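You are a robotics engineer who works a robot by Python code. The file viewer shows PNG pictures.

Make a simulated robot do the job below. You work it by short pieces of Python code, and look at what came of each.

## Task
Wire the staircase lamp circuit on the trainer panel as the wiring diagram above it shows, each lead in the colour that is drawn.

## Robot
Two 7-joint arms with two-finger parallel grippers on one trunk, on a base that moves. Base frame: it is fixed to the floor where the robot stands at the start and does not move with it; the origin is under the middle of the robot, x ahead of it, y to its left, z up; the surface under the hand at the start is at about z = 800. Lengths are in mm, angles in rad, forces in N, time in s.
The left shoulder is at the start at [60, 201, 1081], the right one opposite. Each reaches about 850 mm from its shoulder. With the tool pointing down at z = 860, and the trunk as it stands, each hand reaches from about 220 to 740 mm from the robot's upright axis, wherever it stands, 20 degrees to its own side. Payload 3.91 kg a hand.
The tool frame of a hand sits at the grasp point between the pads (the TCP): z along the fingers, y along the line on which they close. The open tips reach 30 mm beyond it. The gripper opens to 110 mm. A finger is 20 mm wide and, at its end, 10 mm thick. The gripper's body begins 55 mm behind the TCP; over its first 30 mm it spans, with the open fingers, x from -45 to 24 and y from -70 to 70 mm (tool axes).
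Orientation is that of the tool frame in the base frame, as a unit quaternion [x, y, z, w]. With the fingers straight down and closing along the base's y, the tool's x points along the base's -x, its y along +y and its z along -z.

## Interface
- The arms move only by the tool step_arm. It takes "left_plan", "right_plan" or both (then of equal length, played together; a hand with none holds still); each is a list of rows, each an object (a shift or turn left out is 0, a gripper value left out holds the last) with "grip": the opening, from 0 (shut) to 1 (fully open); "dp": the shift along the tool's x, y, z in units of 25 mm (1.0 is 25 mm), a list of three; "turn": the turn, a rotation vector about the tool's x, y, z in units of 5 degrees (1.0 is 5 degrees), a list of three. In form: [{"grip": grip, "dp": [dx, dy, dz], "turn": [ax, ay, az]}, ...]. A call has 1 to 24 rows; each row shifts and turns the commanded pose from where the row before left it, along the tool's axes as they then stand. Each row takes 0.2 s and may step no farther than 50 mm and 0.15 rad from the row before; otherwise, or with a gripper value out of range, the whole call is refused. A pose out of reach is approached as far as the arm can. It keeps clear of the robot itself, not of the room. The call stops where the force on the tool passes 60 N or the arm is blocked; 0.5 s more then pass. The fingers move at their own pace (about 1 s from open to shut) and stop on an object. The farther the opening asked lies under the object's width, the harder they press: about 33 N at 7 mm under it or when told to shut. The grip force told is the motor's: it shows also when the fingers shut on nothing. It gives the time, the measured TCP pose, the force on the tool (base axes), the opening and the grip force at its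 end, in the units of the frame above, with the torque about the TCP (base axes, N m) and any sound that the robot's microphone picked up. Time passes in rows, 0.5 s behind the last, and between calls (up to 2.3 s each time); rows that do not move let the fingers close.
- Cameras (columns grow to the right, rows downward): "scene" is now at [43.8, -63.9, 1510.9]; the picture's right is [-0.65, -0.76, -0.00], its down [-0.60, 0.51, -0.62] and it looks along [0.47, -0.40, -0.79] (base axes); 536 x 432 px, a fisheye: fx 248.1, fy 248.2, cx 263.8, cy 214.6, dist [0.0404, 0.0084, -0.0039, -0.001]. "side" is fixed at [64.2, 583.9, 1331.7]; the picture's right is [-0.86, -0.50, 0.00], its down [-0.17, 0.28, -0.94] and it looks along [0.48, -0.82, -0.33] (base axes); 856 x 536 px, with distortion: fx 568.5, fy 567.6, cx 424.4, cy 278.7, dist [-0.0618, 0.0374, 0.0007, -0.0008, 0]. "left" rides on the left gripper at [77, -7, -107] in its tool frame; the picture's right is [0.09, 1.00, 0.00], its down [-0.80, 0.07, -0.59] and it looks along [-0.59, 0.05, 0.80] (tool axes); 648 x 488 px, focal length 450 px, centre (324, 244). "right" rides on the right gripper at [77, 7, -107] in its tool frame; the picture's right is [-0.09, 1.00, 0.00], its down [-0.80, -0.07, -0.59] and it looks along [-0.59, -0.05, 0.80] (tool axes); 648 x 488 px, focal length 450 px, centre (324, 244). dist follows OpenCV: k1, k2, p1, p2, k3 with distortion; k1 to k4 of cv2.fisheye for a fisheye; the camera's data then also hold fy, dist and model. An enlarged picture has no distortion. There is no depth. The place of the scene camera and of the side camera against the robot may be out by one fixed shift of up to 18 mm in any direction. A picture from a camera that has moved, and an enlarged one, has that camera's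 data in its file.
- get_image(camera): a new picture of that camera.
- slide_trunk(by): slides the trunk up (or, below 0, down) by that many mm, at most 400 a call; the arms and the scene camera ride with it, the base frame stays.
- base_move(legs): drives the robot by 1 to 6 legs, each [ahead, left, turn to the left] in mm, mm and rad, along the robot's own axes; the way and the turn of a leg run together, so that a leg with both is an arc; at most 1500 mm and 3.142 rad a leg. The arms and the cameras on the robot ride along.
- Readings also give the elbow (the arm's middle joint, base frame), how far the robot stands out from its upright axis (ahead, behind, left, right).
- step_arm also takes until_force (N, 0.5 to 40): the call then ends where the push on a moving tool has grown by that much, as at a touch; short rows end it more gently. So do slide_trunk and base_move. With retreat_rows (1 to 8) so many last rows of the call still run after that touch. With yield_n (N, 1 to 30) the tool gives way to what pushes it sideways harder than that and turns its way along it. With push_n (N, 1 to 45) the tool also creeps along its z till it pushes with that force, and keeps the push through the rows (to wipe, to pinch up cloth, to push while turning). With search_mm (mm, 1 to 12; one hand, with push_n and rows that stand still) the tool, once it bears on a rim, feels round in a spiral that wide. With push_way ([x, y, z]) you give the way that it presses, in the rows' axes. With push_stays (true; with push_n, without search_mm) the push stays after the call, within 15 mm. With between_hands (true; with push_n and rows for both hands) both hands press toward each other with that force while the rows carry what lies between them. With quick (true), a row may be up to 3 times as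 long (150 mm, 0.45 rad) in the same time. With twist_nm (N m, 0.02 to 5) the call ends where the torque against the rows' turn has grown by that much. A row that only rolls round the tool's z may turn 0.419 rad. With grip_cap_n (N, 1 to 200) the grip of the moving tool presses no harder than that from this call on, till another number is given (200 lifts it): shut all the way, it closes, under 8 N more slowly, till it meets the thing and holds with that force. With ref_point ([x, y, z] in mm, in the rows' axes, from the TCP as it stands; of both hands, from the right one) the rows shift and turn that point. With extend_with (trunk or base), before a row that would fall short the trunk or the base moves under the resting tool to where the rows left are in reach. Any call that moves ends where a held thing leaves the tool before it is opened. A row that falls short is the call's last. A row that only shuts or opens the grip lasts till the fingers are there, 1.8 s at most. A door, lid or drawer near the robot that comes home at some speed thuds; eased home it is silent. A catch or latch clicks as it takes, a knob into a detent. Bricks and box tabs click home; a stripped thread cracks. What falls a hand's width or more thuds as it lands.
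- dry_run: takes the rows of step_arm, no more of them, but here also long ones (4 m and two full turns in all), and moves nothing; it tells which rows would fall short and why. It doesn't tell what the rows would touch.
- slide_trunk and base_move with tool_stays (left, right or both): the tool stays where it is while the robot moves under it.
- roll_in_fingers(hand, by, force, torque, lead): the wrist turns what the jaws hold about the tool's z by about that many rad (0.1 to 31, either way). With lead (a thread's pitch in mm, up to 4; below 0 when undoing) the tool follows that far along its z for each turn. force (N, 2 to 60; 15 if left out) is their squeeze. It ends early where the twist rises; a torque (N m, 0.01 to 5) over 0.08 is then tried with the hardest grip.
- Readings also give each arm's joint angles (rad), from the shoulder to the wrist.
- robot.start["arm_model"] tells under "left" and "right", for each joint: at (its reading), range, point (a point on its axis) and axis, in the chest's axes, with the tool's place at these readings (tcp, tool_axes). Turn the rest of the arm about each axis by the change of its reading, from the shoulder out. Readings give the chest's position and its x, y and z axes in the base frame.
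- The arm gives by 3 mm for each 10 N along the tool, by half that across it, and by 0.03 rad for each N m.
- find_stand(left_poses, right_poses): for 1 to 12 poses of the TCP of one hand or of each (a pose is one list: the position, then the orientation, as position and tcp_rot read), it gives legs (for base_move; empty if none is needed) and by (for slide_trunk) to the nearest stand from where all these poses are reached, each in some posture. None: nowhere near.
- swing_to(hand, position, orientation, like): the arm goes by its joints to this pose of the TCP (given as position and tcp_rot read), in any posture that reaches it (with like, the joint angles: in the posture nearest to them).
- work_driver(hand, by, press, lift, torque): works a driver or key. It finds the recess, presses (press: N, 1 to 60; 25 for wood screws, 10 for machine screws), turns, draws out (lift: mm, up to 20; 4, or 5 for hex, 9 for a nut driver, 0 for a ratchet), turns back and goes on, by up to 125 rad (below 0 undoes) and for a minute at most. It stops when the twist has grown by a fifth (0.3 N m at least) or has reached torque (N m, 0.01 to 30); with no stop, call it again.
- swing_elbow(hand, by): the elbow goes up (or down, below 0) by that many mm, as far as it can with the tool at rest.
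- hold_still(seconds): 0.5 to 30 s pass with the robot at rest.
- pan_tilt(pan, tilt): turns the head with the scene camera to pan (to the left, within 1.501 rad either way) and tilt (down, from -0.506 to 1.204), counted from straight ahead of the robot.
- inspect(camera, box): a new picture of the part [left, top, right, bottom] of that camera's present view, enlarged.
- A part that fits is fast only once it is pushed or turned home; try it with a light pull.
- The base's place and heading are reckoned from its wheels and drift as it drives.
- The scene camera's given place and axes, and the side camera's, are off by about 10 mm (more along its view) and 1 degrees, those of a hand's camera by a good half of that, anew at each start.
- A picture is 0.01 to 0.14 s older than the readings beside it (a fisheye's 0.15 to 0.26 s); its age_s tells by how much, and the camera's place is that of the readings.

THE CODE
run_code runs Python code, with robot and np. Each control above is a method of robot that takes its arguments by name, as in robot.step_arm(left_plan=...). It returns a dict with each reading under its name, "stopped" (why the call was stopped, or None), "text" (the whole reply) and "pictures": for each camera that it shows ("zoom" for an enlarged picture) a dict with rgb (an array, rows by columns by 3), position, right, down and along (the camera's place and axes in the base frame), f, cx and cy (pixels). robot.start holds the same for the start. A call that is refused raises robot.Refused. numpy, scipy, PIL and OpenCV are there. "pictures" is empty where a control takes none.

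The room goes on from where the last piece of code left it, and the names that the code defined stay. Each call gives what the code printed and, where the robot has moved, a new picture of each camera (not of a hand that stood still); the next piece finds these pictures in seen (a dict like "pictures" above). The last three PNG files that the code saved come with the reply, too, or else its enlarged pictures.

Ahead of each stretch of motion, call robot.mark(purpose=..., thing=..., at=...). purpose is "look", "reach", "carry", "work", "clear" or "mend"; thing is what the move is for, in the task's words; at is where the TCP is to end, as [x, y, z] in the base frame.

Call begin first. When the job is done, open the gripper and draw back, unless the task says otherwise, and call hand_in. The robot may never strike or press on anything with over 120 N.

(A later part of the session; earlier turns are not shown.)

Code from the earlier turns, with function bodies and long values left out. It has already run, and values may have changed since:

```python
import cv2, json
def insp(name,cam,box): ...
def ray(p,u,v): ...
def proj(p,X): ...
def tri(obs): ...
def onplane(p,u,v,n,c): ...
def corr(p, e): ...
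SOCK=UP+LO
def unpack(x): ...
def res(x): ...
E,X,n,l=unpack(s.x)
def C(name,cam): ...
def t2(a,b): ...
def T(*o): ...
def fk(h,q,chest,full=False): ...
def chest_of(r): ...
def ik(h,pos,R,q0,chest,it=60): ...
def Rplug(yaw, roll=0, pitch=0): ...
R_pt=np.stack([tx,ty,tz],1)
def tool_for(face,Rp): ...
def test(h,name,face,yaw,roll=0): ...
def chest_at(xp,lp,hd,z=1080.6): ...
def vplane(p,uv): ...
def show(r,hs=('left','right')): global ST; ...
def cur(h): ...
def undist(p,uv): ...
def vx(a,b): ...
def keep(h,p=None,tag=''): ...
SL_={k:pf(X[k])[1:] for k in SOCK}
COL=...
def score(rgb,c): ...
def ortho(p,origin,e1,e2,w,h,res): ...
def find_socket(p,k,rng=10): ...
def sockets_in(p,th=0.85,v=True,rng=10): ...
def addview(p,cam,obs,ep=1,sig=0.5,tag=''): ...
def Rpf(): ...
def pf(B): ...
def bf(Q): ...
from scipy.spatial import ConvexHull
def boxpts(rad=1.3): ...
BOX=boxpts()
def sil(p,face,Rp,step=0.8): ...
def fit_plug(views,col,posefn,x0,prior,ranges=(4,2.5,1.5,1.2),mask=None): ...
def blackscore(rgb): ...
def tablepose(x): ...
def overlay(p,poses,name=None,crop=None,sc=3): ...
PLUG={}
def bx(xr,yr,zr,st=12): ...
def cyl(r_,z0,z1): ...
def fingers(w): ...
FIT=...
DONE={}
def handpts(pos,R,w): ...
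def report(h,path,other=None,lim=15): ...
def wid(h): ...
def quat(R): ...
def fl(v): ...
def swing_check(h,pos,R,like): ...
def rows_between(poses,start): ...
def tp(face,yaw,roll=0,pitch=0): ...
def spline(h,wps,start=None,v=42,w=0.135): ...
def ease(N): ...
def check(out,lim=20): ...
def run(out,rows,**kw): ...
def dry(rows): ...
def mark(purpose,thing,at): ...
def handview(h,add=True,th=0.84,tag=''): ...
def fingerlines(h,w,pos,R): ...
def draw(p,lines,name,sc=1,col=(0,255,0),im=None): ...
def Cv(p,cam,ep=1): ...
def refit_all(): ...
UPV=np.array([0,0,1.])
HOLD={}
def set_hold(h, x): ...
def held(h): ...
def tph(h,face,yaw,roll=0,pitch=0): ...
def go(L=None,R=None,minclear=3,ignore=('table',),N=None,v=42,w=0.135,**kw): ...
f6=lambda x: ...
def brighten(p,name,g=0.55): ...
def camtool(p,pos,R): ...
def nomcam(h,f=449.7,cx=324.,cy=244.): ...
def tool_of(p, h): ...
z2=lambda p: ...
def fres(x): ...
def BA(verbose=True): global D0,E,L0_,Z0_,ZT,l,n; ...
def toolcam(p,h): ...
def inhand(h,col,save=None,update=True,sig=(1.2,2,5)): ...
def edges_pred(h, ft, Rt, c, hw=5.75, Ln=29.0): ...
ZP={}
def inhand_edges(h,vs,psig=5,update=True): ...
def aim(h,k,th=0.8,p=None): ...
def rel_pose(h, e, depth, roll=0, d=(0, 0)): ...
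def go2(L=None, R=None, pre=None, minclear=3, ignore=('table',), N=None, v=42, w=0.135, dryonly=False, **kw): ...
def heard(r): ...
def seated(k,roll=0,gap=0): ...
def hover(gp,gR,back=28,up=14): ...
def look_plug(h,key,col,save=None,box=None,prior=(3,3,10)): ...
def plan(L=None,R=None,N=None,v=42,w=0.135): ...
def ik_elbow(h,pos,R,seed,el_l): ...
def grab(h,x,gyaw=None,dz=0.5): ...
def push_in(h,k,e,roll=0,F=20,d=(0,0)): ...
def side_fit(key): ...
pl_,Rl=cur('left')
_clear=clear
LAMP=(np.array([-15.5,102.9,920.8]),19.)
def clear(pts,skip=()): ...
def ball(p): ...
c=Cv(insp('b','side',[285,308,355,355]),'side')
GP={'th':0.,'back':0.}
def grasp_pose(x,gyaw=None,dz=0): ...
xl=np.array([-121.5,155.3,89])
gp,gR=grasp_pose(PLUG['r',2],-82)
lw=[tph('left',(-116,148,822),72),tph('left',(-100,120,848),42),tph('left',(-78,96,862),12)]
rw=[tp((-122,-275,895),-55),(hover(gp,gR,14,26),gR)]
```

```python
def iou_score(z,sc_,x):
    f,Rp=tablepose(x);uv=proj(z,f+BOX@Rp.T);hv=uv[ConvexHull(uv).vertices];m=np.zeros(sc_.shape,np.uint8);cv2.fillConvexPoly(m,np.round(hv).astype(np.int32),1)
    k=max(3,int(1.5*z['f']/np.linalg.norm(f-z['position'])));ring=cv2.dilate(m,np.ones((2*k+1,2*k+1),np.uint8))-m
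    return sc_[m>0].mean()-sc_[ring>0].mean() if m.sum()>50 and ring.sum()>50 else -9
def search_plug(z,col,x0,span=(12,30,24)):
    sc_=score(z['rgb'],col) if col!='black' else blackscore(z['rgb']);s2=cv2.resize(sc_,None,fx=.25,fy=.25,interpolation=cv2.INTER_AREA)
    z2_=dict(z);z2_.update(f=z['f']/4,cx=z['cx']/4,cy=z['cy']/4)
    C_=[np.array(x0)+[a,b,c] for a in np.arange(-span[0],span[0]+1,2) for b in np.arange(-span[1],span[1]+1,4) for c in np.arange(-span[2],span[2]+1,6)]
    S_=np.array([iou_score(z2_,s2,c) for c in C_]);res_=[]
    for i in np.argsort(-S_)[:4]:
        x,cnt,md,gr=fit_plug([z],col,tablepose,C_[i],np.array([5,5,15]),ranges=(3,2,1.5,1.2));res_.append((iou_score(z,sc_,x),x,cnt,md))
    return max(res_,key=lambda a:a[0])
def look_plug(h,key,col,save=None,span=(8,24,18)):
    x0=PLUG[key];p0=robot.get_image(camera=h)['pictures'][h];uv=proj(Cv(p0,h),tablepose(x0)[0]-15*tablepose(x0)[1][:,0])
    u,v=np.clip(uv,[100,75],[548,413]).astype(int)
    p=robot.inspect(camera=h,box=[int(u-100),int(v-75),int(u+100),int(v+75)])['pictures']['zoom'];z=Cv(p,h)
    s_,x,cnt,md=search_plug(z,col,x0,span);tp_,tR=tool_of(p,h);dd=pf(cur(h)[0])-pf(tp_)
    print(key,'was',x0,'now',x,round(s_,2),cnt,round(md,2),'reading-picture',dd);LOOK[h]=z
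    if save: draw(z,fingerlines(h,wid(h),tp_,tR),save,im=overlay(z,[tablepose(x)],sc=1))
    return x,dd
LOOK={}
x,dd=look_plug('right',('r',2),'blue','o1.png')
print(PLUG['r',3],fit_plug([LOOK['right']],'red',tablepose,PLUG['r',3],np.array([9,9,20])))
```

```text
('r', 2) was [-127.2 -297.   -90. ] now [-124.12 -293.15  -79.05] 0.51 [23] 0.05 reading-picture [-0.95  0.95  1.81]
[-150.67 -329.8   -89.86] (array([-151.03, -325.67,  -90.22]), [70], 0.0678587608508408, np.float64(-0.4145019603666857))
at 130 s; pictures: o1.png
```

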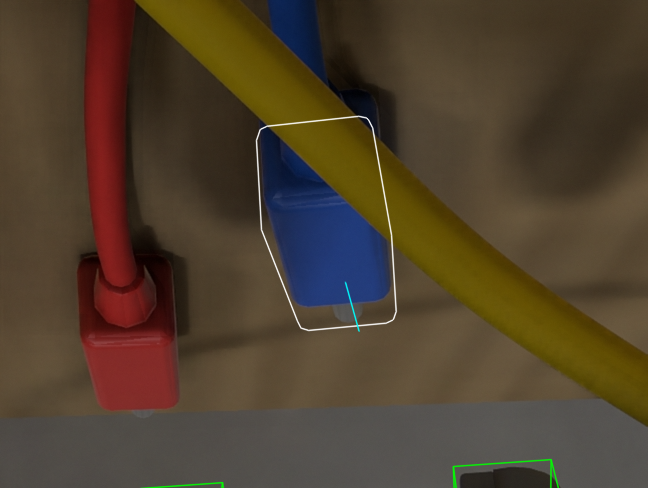

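```python
z=LOOK['right']
a1=pf(onplane(z,343,303,[0,0,1],805.8+5.75));a2=pf(onplane(z,322,197,[0,0,1],805.8+5.4));print(a1,a2,np.degrees(np.arctan2(*(a1-a2)[[1,0]])))
b1=pf(onplane(z,137,408,[0,0,1],805.8+5.75));print('red front',b1)
x,cnt,md,gr=fit_plug([z],'blue',tablepose,np.array([a1[0],a1[1]-1,-81]),np.array([3,3,10]),ranges=(1.5,1.2,1));print(x,cnt,md)
overlay(z,[tablepose(x)],'o1.png',sc=1);
```

```text
[-125.51 -284.52  806.41] [-129.94 -257.07  806.06] -80.83684941140399
red front [-151.19 -323.11  806.41]
[-125.28 -286.9   -80.9 ] [53] 0.03160992293467857
at 130 s; pictures: o1.png
```

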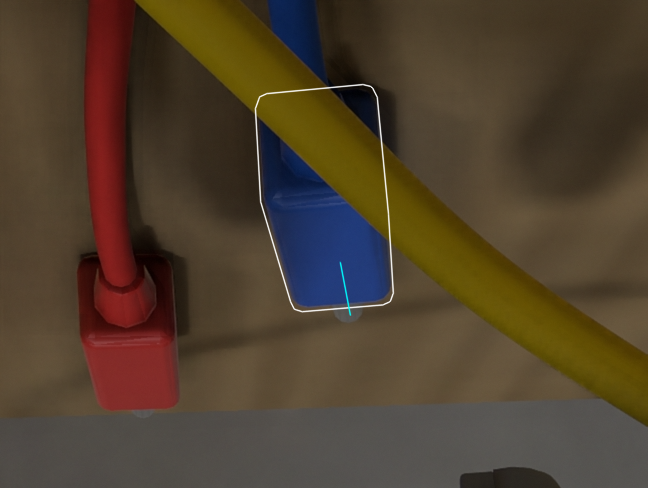

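```python
def grab(h,x,gyaw=None,dz=0.5,w=None,side=0):
    gp,gR=grasp_pose(x,gyaw,dz);gp=gp+gR[:,1]*side;p0,R0=cur(h);d=p0-gp
    fr=((.6,2),(.25,2.5),(.06,1.2),(0,0)) if w is None else ((.75,1),(.5,2),(.3,2.5),(.15,2),(.05,1),(0,0))
    wps=[(gp+d*a+UPV*b,gR,w) for a,b in fr]
    r=robot.step_arm(**{h+'_plan':rows_between(wps,cur(h))+[{'dp':[0,0,0]},{'grip':0.0}]});show(r,[h])
    p0,R0=cur(h);print('miss',(Rpf().T@(p0-gp)).round(1),'low corner',(p0+R0@[10,0,30])[2].round(1))
    set_hold(h,x);ZP[h]=robot.inspect(camera=h,box=[270,135,378,216])['pictures']['zoom']
    print(edges_pred(h,*HOLD[h],toolcam(ZP[h],h)).round().tolist())
    return r
r=grab('right',np.array([-125.8,-289.3,-81]),-81,0.3,19,0.7)
```

```text
t 131.8 stopped None
right tcp [-129.4 -257.3  823.5] F [0.1 0.1 0.1] w 10.7 gf 33.1 elbow [-318. -235. 1191.] q [-0.19  1.29  0.14  1.37  1.64 -1.35 -0.63]
miss [ 1.1 -1.7  0.1] low corner 801.7
right hold [-3.16  0.   39.32] 129.94 nominal [-4.37  0.   40.13] 130.0
[[309.0, 65.0], [322.0, 281.0], [347.0, 374.0]]
at 132 s; pictures: scene, right, side, 214_zoom.png
```

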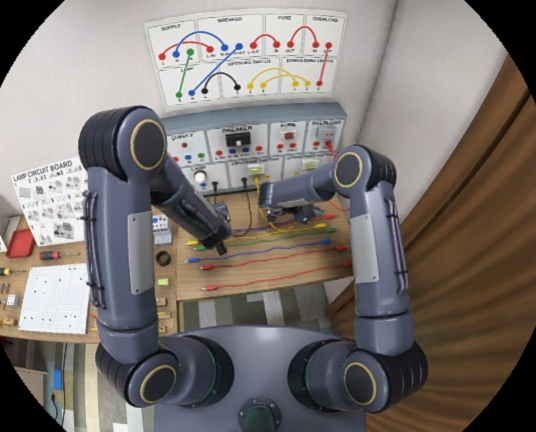

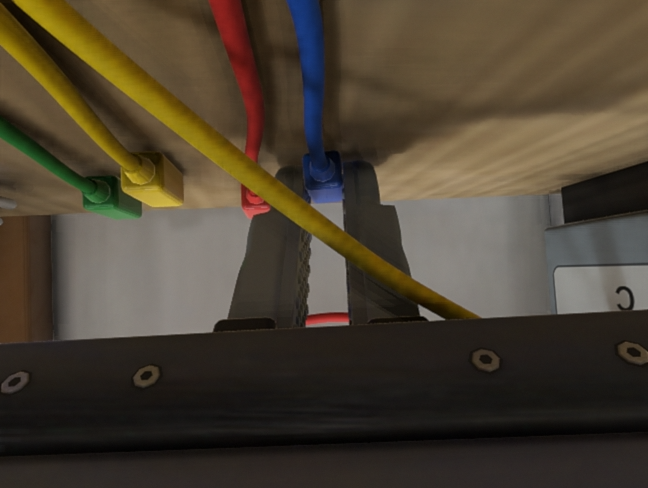

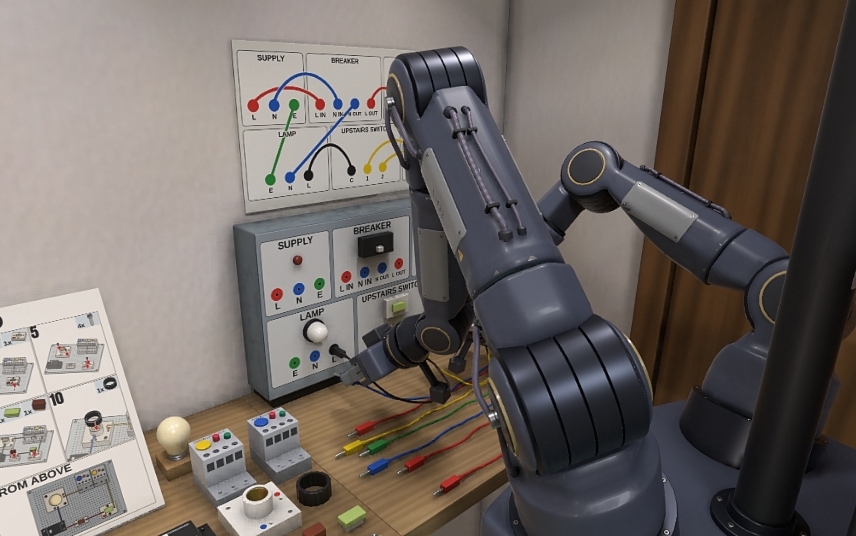

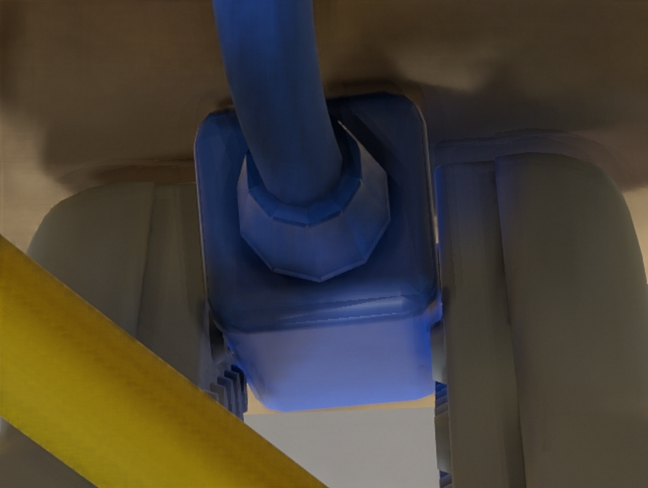

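```python
inhand_edges('right',[100,317,405])
rw=[tph('right',(-132,-286,828),-79),tph('right',(-200,-255,862),-62),tph('right',(-240,-195,892),-42),tph('right',(-160,-100,975),-14),tph('right',(-40,*SL_['BNO']),0)]
lw=[tph('left',(-85,100,866),4),tph('left',(-80,103,870),0)+(None,3),tph('left',(-40,*SL_['LN']),0)+(None,6)]
mark('carry','near blue lead to lamp N and breaker N OUT',tph('right',(0,*SL_['BNO']),0)[0])
r=go2(L=lw,R=rw,v=35)
er=aim('right','BNO');el=aim('left','LN')
report('left',[tph('left',(0,*SL_['LN']),0)+(w_,) for w_ in(11,24)],None,20)
```

```text
right along,up,nose-down [ 0.06  1.84 -0.12] pred [[311.0, 100.0], [324.0, 316.0], [349.0, 405.0]]
left clearances {}
right clearances {}
t 135.8 stopped None
left tcp [-78.9  98.9 888.9] F [ 0.5 -0.3 -0.1] w 11.0 gf 33.0 elbow [-305.  219. 1301.] q [-0.04  0.81 -0.01  2.06 -2.59  0.77  2.58]
right tcp [ -73.8  -48.7 1019.9] F [-0.2  0.4  0.3] w 10.7 gf 32.9 elbow [-404. -247. 1321.] q [-0.32  0.83  0.36  1.68  1.35 -0.71 -1.47]
left rows 15 miss [-0.5 -1.9 -1.7] [-0.2  -0.35 -0.15]
right rows 15 miss [-1.6  2.2 -0.9] [-0.13  0.05 -0.36]
BNO seen [('BLI', [0.8, -1.2]), ('BNI', [0.9, -1.2]), ('FI', [1.1, -1.0]), ('FO', [1.3, -0.9])] face rel. socket (picture) [-41.29   1.94  -1.04] (reading) [-41.59   1.96  -0.93]
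NO SOCKET SEEN
LN seen [] face rel. socket (picture) [-40.54  -1.33  -1.82] (reading) [-40.4   -2.11  -1.43]
left clearances {'panel': (8.7, 1), 'lampring': (16.5, 1), 'plugLL': (6.2, 1), 'lamp': (6.3, 0)}
at 136 s; pictures: scene, right, left, side
```

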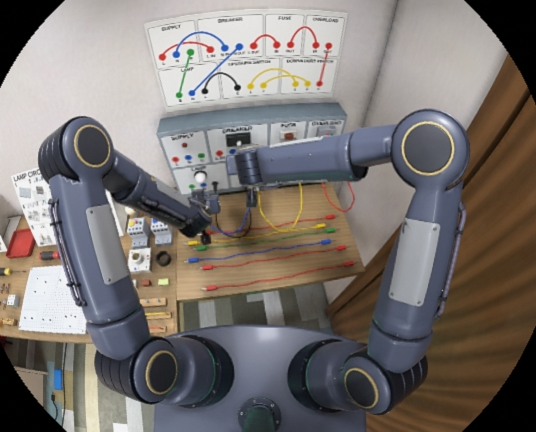

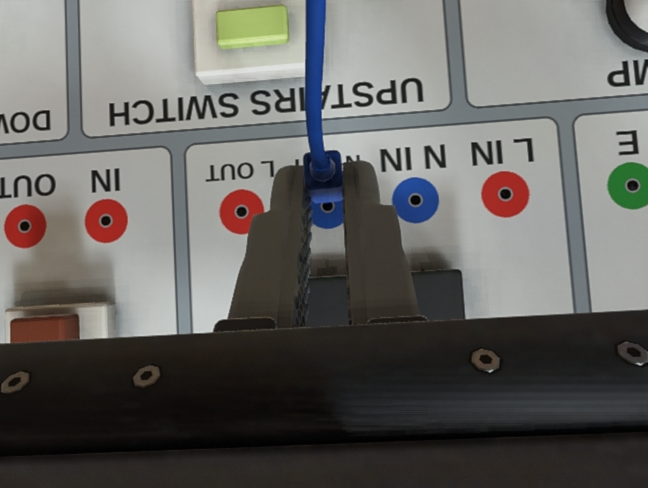

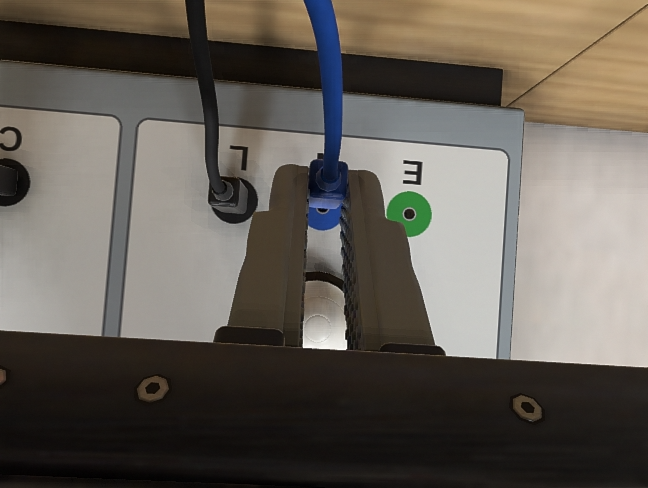

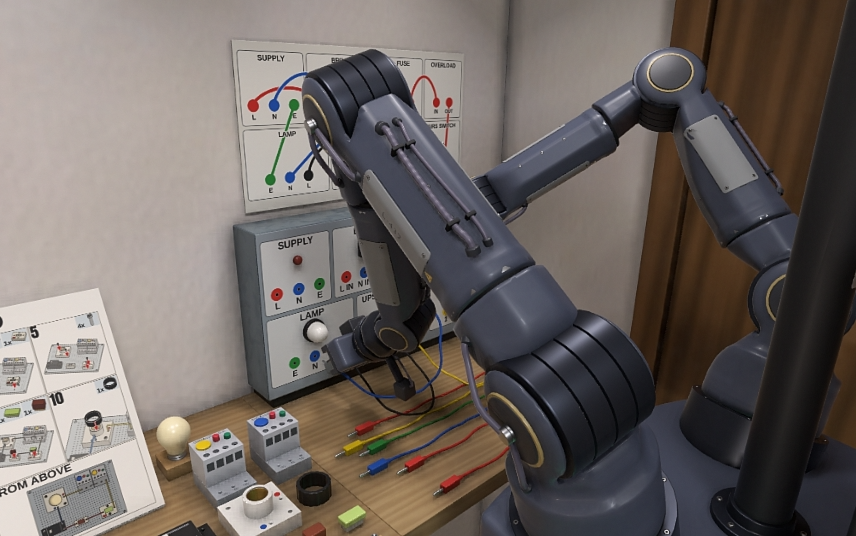

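```python
def find_hole(p,k,rng=4):
    c=bf([0,*SL_[k]])
    if (c-p['position'])@p['along']<30: return None
    uv=proj(p,c);H,W_=p['rgb'].shape[:2]
    if not(15<uv[0]<W_-15 and 15<uv[1]<H-15): return None
    res=.125;img,A,B=ortho(p,c,-l,-UPV,2*(rng+5),2*(rng+5),res);sc_=score(img,COL[k]).astype(np.float32)
    g=(np.arange(80)-39.5)*res;rr=np.hypot(*np.meshgrid(g,g));t=np.clip((rr-3.3)/.8+.5,0,1).astype(np.float32)
    cc=np.nan_to_num(cv2.matchTemplate(sc_,t,cv2.TM_CCOEFF_NORMED,mask=(rr<4.9).astype(np.float32)),nan=0,posinf=0,neginf=0)
    j,i=np.unravel_index(cc.argmax(),cc.shape)
    if i in(0,cc.shape[1]-1) or j in(0,cc.shape[0]-1): return None
    return None,float(cc[j,i]),-np.array([i-(cc.shape[1]-1)/2,j-(cc.shape[0]-1)/2])*res
def aim(h,k,th=0.8,p=None):
    p=p or robot.get_image(camera=h)['pictures'][h];c=Cv(p,h);ds=[]
    for j in SOCK:
        if j in DONE or j==k: continue
        f=find_socket(c,j,6)
        if not(f and f[1]>th):
            f=find_hole(c,j)
            if f and f[1]<.88: f=None
        if f: ds.append((j,f[2],f[1],np.linalg.norm(SL_[j]-SL_[k])))
    if ds:
        wg=np.array([1/(40+d[3])**2 for d in ds]);off=(np.array([d[1] for d in ds])*wg[:,None]).sum(0)/wg.sum()
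    else: off=np.zeros(2);print('NO SOCKET SEEN')
    tp_,tR=tool_of(p,h);ft,Rt=HOLD[h];face=pf(tp_+tR@ft);face2=pf(held(h)[0])
    tgt=SL_[k]+off;face[0]=(face[0]+2*face2[0])/3
    print(k,'seen',[(d[0],d[1].round(1).tolist(),round(d[2],2)) for d in ds],'face rel. socket (picture)',face-np.r_[0,tgt],'(reading)',face2-np.r_[0,SL_[k]])
    return face-np.r_[0,tgt]
el=aim('left','LN')
report('right',[tph('right',(0,*SL_['BNO']),0)+(w_,) for w_ in(11,24)],None,20)
ok=push_in('right','BNO',er,d=(0,0.3))
if ok:
    el=aim('left','LN');ok=push_in('left','LN',el)
```

```text
LN seen [('LE', [0.9, -1.2], 0.99)] face rel. socket (picture) [-40.54  -2.21  -0.57] (reading) [-40.4   -2.11  -1.43]
right clearances {'brk': (5.3, 1), 'panel': (2.8, 0), 'brkb': (3.6, 1)}
t 140.1 stopped stopped in row 19 (right hand): the force on the tool changed by as much as was asked; the commanded pose now lies on the row's line, as far along as the tool got
right tcp [ -32.9  -52.4 1021.9] F [-4.5  0.5  1.8] w 10.9 gf 32.8 elbow [-384. -246. 1305.] q [-0.3   0.89  0.35  1.52  1.43 -0.65 -1.62]
BNO face rel socket [-0.75 -1.06  1.08] ['heard: snap']
LN seen [('LE', [0.8, -1.2], 0.99)] face rel. socket (picture) [-40.44  -2.13  -0.58] (reading) [-40.3   -2.08  -1.43]
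t 144.2 stopped stopped in row 18 (left hand): the force on the tool changed by as much as was asked; the commanded pose now lies on the row's line, as far along as the tool got
left tcp [-39.7 100.5 890.2] F [-2.8  1.6  0.9] w 11.0 gf 33.6 elbow [-303.  217. 1295.] q [-0.03  0.84 -0.02  1.92 -2.53  0.66  2.49]
LN face rel socket [-1.45 -0.54 -0.61] ['heard: snap']
at 144 s; pictures: scene, right, left, side
```

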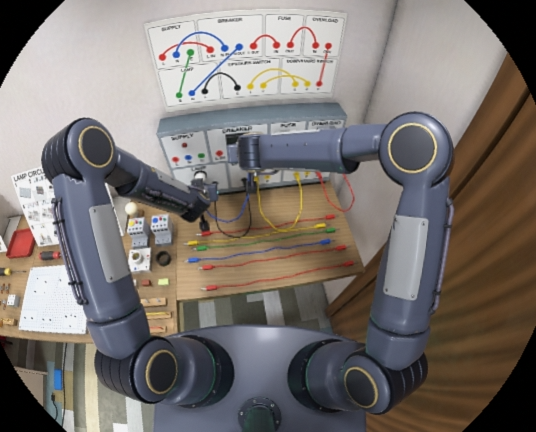

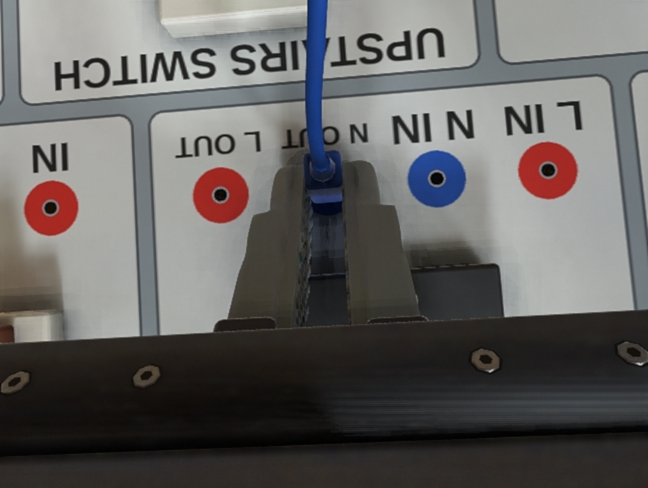

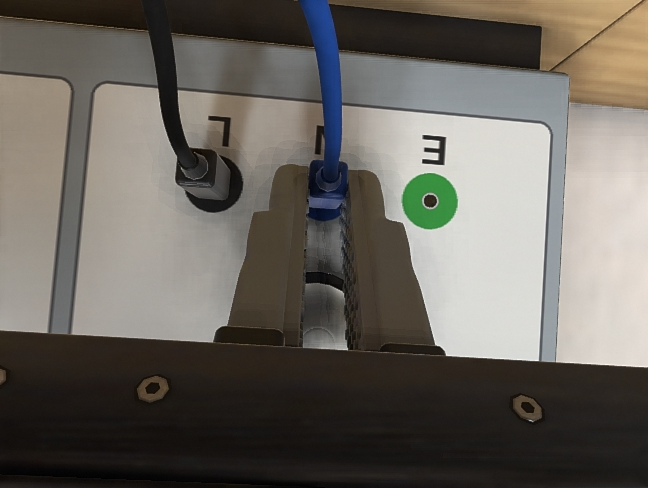

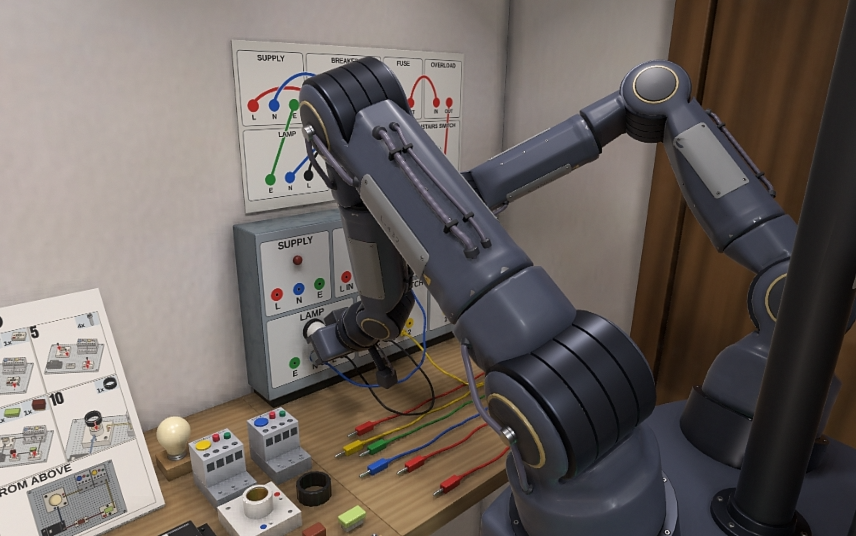

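```python
def trace(cols,xr=(-260,-30),lr=(-420,220),zr=(795,1030),st=3,views=None):
    views=views or [Cv(robot.inspect(camera='scene',box=[170,140,365,262])['pictures']['zoom'],'scene'),Cv(robot.inspect(camera='side',box=[260,230,540,470])['pictures']['zoom'],'side')]
    G=np.stack(np.meshgrid(np.arange(*xr,st),np.arange(*lr,st),np.arange(*zr,st),indexing='ij'),-1).reshape(-1,3).astype(float);B=bf(G);o={}
    uvs=[proj(v,B).astype(int) for v in views]
    for col in cols:
        ok=np.ones(len(G),bool)
        for v,uv in zip(views,uvs):
            m=cv2.dilate(((score(v['rgb'],col) if col!='black' else blackscore(v['rgb']))>.6).astype(np.uint8),np.ones((5,5),np.uint8));H,W_=m.shape
            ins=(uv[:,0]>=0)&(uv[:,0]<W_)&(uv[:,1]>=0)&(uv[:,1]<H);ok&=ins;ok[ins]&=m[uv[ins,1],uv[ins,0]]>0
        o[col]=G[ok]
    return o
tr=trace(['blue','yellow'])
for col,q in tr.items():
    q=q[q[:,2]>812];print(col)
    for l0 in range(-240,130,20):
        a=q[(q[:,1]>=l0)&(q[:,1]<l0+6)]
        if len(a): print('  ',l0,np.median(a,0),a[:,0].min(),a[:,2].min(),a[:,2].max())
x=side_fit(('l',4));x3=side_fit(('l',3));x5=side_fit(('l',5))
```

```text
blue
   -240 [-254. -240.  831.] -260.0 828.0 837.0
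   -220 [-260. -216.  849.] -260.0 846.0 849.0
   -160 [-248.  -157.5  825. ] -248.0 822.0 828.0
   -140 [-260.  -138.   838.5] -260.0 837.0 840.0
   -40 [-131.  -39.  936.] -137.0 915.0 957.0
   -20 [-134.  -15.  858.] -161.0 813.0 930.0
   0 [-155.    0.  873.] -179.0 831.0 915.0
   20 [-167.   21.  879.] -203.0 843.0 939.0
   40 [-215.   42.  966.] -257.0 813.0 984.0
   60 [-228.5   63.  1015.5] -236.0 846.0 1029.0
   80 [-116.   81.  855.] -128.0 846.0 921.0
   100 [-71. 105. 870.] -77.0 864.0 876.0
   120 [-56. 120. 879.] -56.0 879.0 879.0
yellow
   -120 [-188. -117.  813.] -194.0 813.0 819.0
   -100 [-143.  -99.  816.] -200.0 813.0 825.0
   -80 [-71. -78. 864.] -203.0 813.0 912.0
   -60 [-209.  -60.  849.] -215.0 843.0 1002.0
   -40 [-221.  -39.  864.] -224.0 858.0 867.0
   -20 [-227.  -18.  879.] -233.0 876.0 882.0
   20 [-245.   24.  906.] -251.0 813.0 912.0
   40 [-255.5   42.   924. ] -260.0 813.0 930.0
   60 [-260.   60.  939.] -260.0 936.0 942.0
   120 [-191.  123.  813.] -191.0 813.0 813.0
('l', 4) [-180.04  168.92   90.41] (array([-179.24,  166.53,   90.3 ]), [91], 0.020076470831251192, np.float64(-0.48425319709218184))
('l', 3) [-149.83  124.7    90.19] (array([-149.34,  122.44,   90.16]), [88], 0.028182028060474762, np.float64(-0.34336849354387344))
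('l', 5) [-202.24  141.01   90.01] (array([-201.37,  138.33,   90.38]), [90], 0.025283468862898756, np.float64(-0.5063402503151346))
at 144 s; pictures: 228_zoom.png, 229_zoom.png, 230_zoom.png
```

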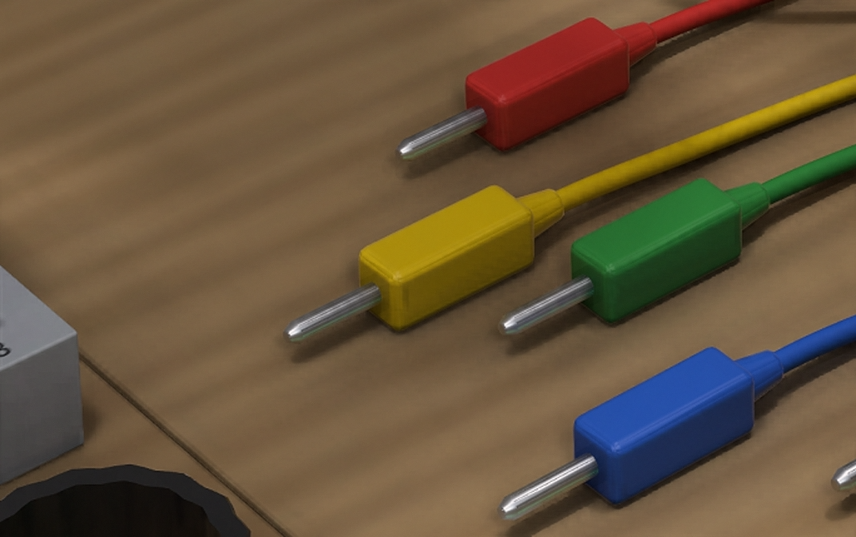

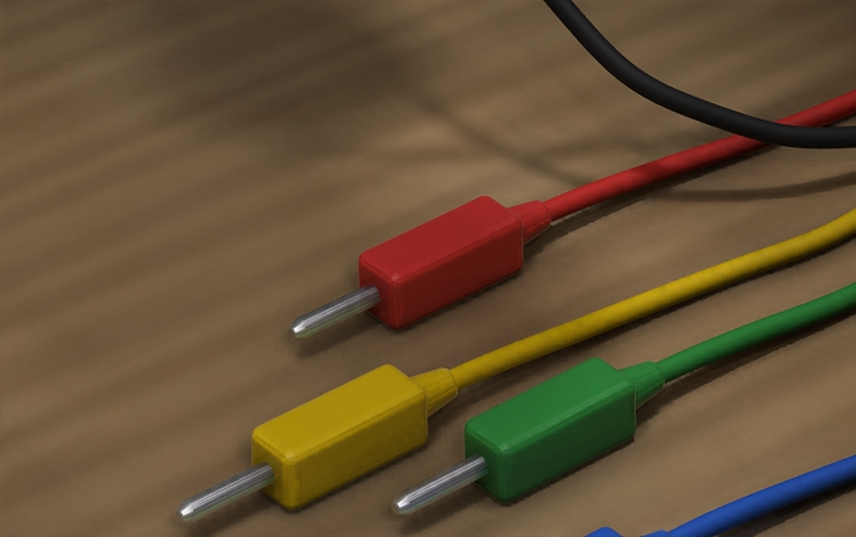

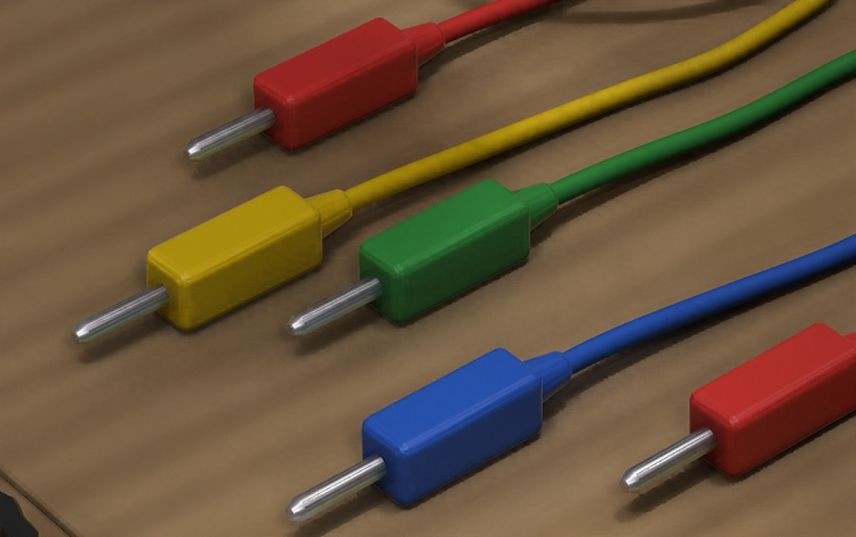

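```python
PLUG['l',4]=np.array([-180.2,166.8,90.3]);PLUG['l',3]=x3+[-.9,.3,0];PLUG['l',5]=x5+[-.9,.3,0]
GP.update(th=0,back=0)
pl_,Rl=cur('left');pr_,Rr=cur('right');gp,gR=grasp_pose(PLUG['l',4],86)
lw=[(pl_-Rl[:,2]*45,Rl),tp((-130,135,935),12),tp((-185,160,885),55),(hover(gp,gR,14,26),gR,20)]
rw=[(pr_-Rr[:,2]*45,Rr),tp((-120,-160,1030),-5),tp((-175,-275,935),-22)]
mark('reach','left plug of the second yellow lead',gp)
r=go2(L=lw,R=rw,pre={'left':24,'right':24},v=38,minclear=2)
x,dd=look_plug('left',('l',4),'yellow','o1.png',(4,8,6))
print(PLUG['l',5],fit_plug([LOOK['left']],'green',tablepose,PLUG['l',5],np.array([9,9,20])))
```

```text
left clearances {'plugLL': (10.5, 0), 'plugLN': (4.5, 0), 'lamp': (10.6, 0)}
right clearances {'brk': (4.0, 0), 'brkb': (3.3, 0), 'plugBNO': (4.0, 0)}
t 149.2 stopped None
left tcp [-182.6  121.9  857.9] F [-0.3  0.2 -0.7] w 20.7 gf 0.2 elbow [-280.  116. 1251.] q [-0.28  1.1   0.01  1.66 -1.1   1.39  2.83]
right tcp [-206.2 -261.8  956.9] F [-0.2  0.6  0.3] w 23.5 gf 0.1 elbow [-475. -338. 1343.] q [ 0.04  0.57  0.26  2.25  0.86 -0.84 -0.82]
left rows 16 miss [-0.7 -0.7 -0.2] [ 0.28 -0.25  0.03]
right rows 16 miss [-0.   0.6 -0.6] [ 0.07 -0.29 -0.05]
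('l', 4) was [-180.2  166.8   90.3] now [-181.15  167.09   90.24] 0.66 [67] 0.09 reading-picture [-0.56 -1.65  0.6 ]
[-202.27  138.63   90.38] (array([-205.93,  138.41,   94.73]), [36], 0.15388335928935695, np.float64(-0.01440786667945004))
at 149 s; pictures: scene, right, left, side, o1.png
```

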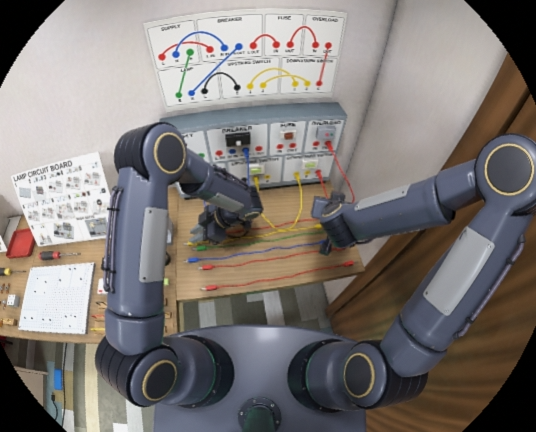

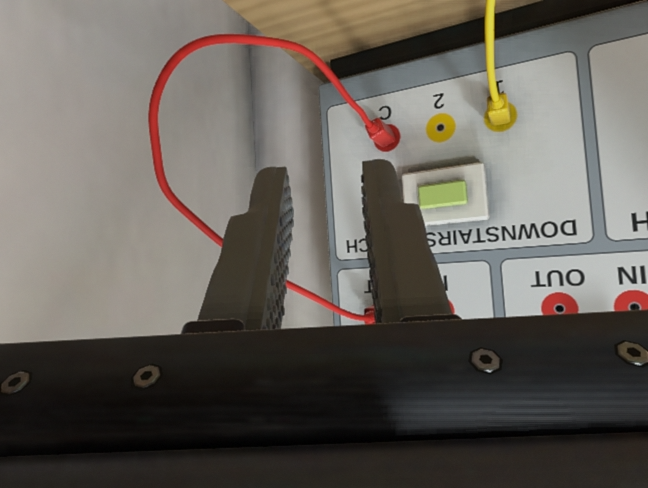

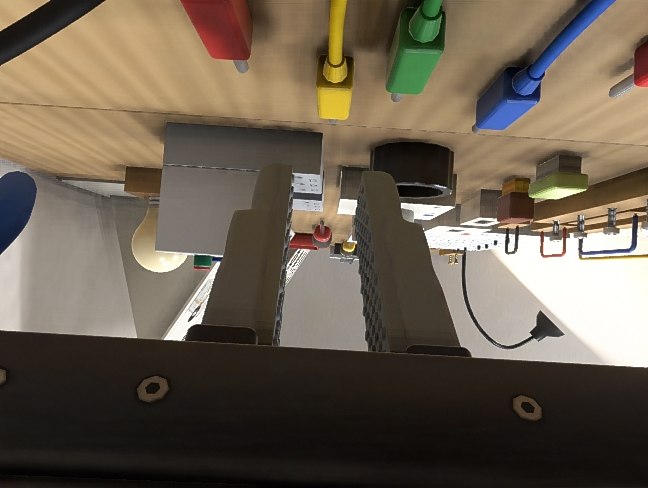

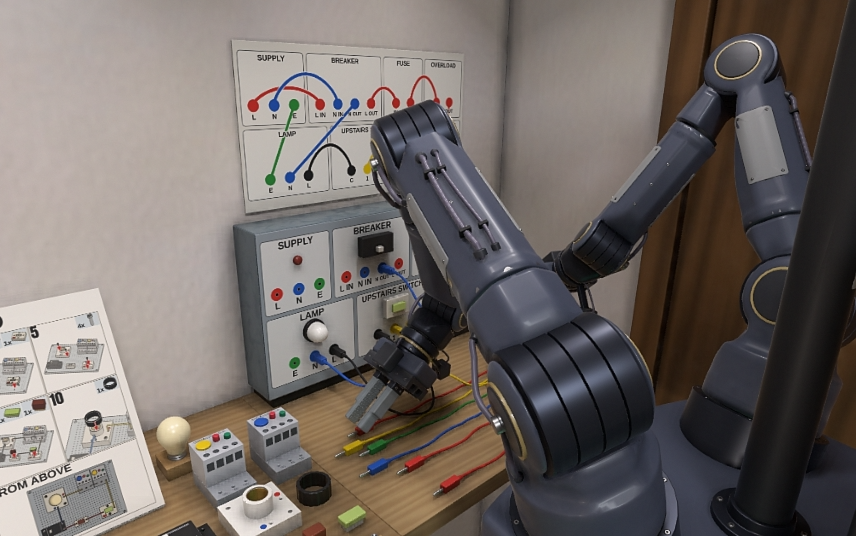

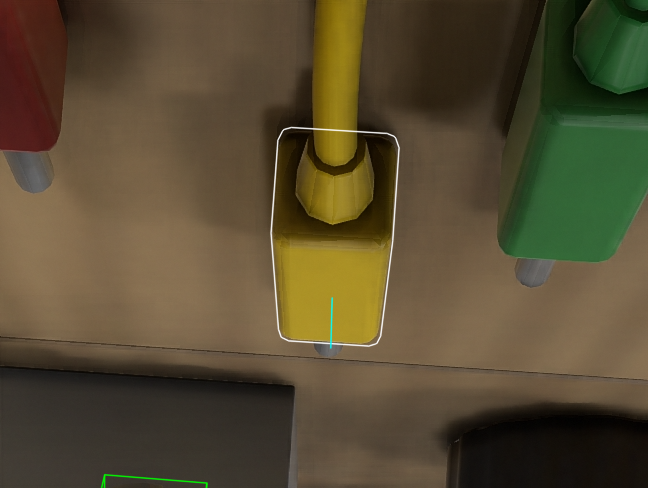

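```python
def grab(h,x,gyaw=None,dz=0.5,w=None,side=0,late=0):
    gp,gR=grasp_pose(x,gyaw,dz);gp=gp+gR[:,1]*side;p0,R0=cur(h);d=p0-gp
    fr=((.6,2),(.25,2.5),(.06,1.2),(0,0)) if w is None and not late else ((.7,1),(.42,2),(.24,2.5),(.12,2),(.04,1),(0,0))
    wps=[]
    for a,b in fr:
        o=d*a+UPV*b;wps.append((gp+o+gR[:,1]*late*np.clip((14-o[2])/10,0,1),gR,w))
    r=robot.step_arm(**{h+'_plan':rows_between(wps,cur(h))+[{'dp':[0,0,0]},{'grip':0.0}]});show(r,[h])
    p0,R0=cur(h);print('miss',(Rpf().T@(p0-wps[-1][0])).round(1),'low corner',(p0+R0@[10,0,30])[2].round(1))
    set_hold(h,x);ZP[h]=robot.inspect(camera=h,box=[270,135,378,216])['pictures']['zoom']
    print(edges_pred(h,*HOLD[h],toolcam(ZP[h],h)).round().tolist())
    return r
r=grab('left',np.array([-181.4,166.5,90.2]),88,0.8,None,-0.5,-3)
```

```text
t 151.4 stopped None
left tcp [-176.8  132.5  824.4] F [-1.4  0.2  0.6] w 10.7 gf 33.1 elbow [-263.  117. 1225.] q [-0.23  1.18 -0.    1.62 -1.12  1.35  2.86]
miss [ 1.6 -0.4  0.5] low corner 802.6
left hold [-3.59  0.   41.19] 129.98 nominal [-4.37  0.   40.13] 130.0
[[369.0, 78.0], [354.0, 302.0], [320.0, 397.0]]
at 151 s; pictures: scene, left, side, 237_zoom.png
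```

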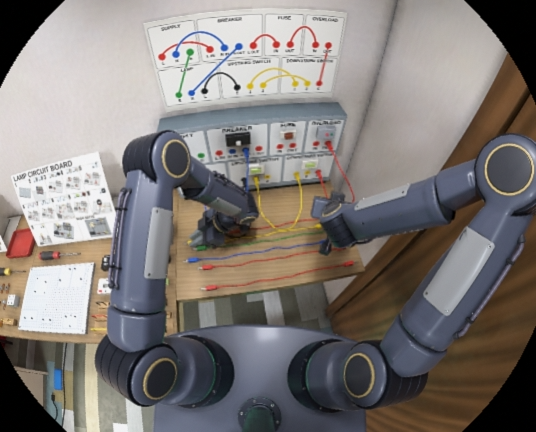

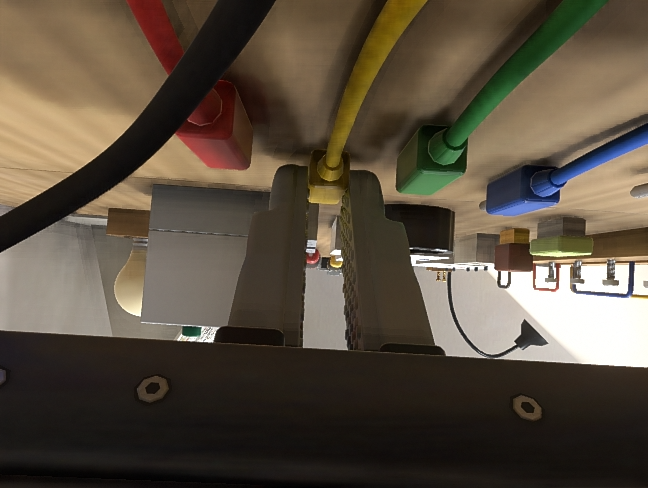

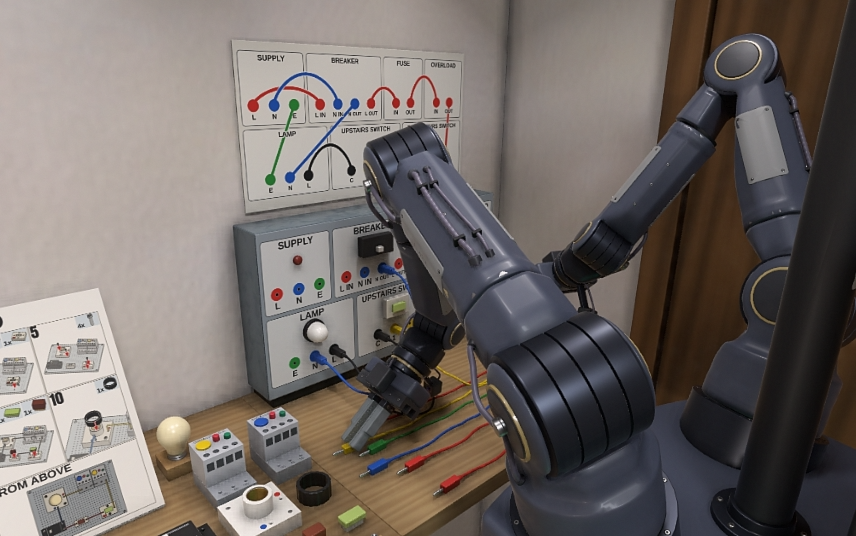

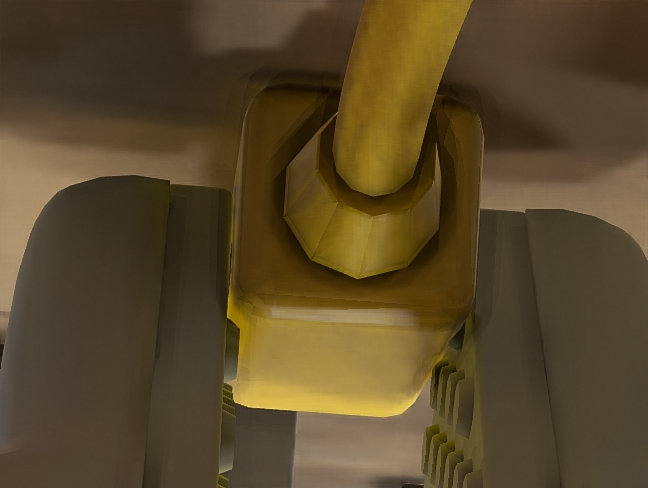

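```python
inhand_edges('left',[90,313,412])
PLUG['r',4]=np.array([-180.2,-286.5,-89.5]);gp,gR=grasp_pose(PLUG['r',4],-87)
lw=[tph('left',(-188,160,825),80),tph('left',(-198,135,850),48),tph('left',(-195,103,858),18)]
rw=[tp((-178,-280,885),-58),(hover(gp,gR,10,28),gR,20)]
mark('reach','right plug of the second yellow lead',gp)
LAG={'right':4};r=go2(L=lw,R=rw,v=35);LAG={}
x,dd=look_plug('right',('r',4),'yellow','o1.png')
print(PLUG['r',3],fit_plug([LOOK['right']],'red',tablepose,PLUG['r',3],np.array([9,9,20])))
print(PLUG['r',5],fit_plug([LOOK['right']],'green',tablepose,PLUG['r',5],np.array([9,9,20])))
```

```text
left along,up,nose-down [ 0.04  0.68 -0.73] pred [[368.0, 90.0], [353.0, 313.0], [319.0, 412.0]]
left clearances {}
right clearances {}
t 154.7 stopped None
left tcp [-226.6   94.1  880.6] F [-0.5  0.9 -0.4] w 10.7 gf 33.1 elbow [-323.  120. 1315.] q [-0.42  0.9  -0.03  2.38 -2.11  1.11  2.94]
right tcp [-180.8 -244.6  858.5] F [0.2 1.2 0.2] w 20.9 gf 0.1 elbow [-331. -249. 1219.] q [-0.18  1.18  0.24  1.55  1.69 -1.49 -0.5 ]
left rows 14 miss [ 0.4  1.5 -0.7] [-0.16 -0.21  0.11]
right rows 14 miss [0.7 0.7 1. ] [-0.28  0.4   0.17]
('r', 4) was [-180.2 -286.5  -89.5] now [-178.71 -280.9   -84.07] 0.73 [57] 0.07 reading-picture [-0.61 -0.38  2.45]
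[-150.67 -329.8   -89.86] (array([-151.12, -324.48,  -90.1 ]), [61], 0.05063787654884966, np.float64(-0.461679681570076))
[-203.09 -313.99  -89.39] (array([-202.45, -308.99,  -90.16]), [52], 0.05060382369756412, np.float64(-0.5261880572955216))
at 155 s; pictures: scene, right, left, side, o1.png
```

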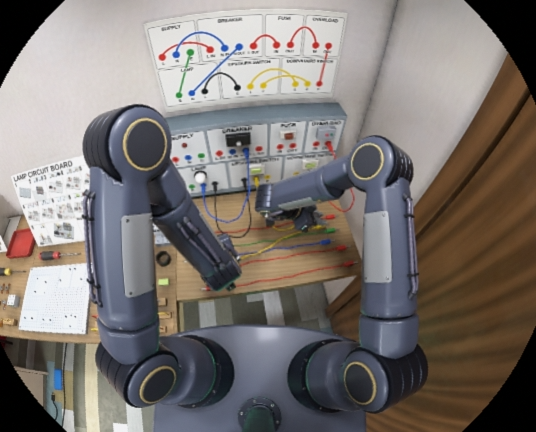

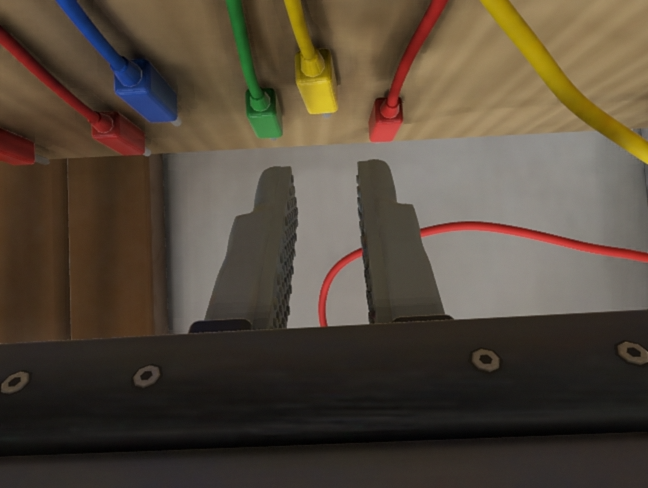

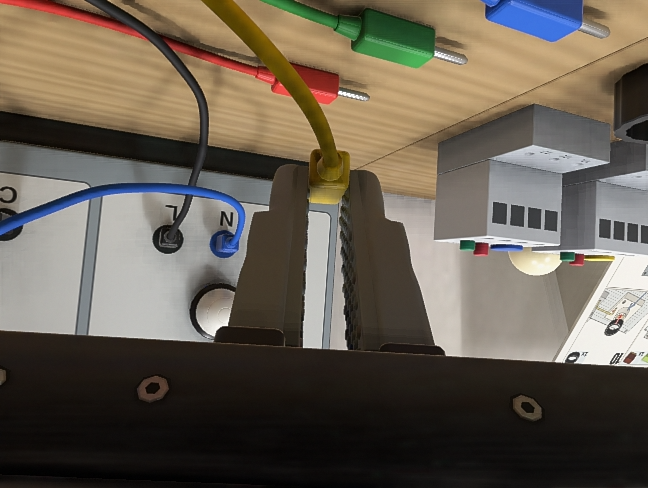

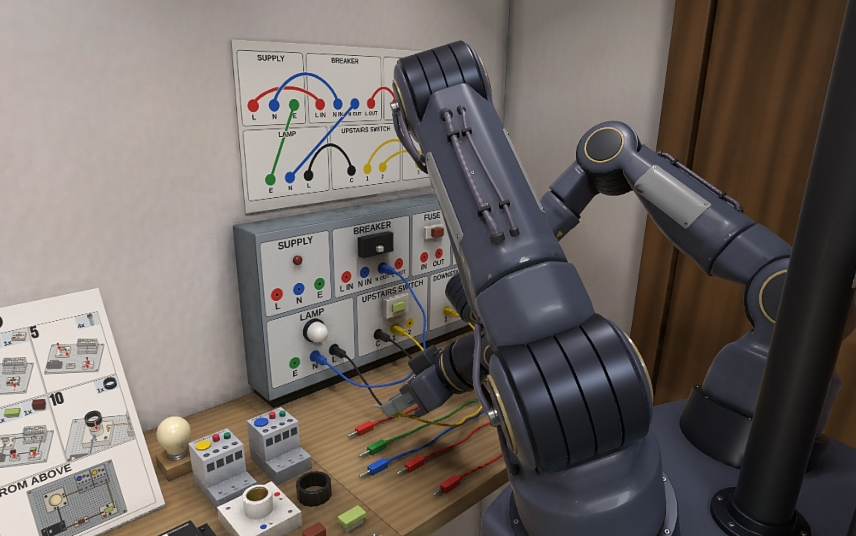

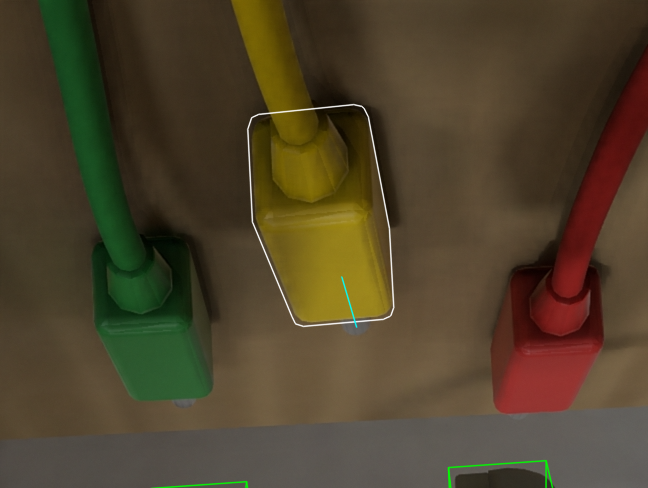

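```python
r=grab('right',np.array([-179.1,-283.0,-84]),-86,0.3,None,0.5,3)
```

```text
t 156.8 stopped None
right tcp [-177.7 -249.9  822.8] F [-0.  -0.5  0.4] w 10.6 gf 33.3 elbow [-319. -249. 1195.] q [-0.16  1.26  0.22  1.52  1.64 -1.43 -0.46]
miss [ 0.9 -0.5 -0.6] low corner 800.9
right hold [-4.42  0.   39.45] 130.26 nominal [-4.37  0.   40.13] 130.0
[[311.0, 84.0], [324.0, 298.0], [349.0, 391.0]]
at 157 s; pictures: scene, right, side, 245_zoom.png
```

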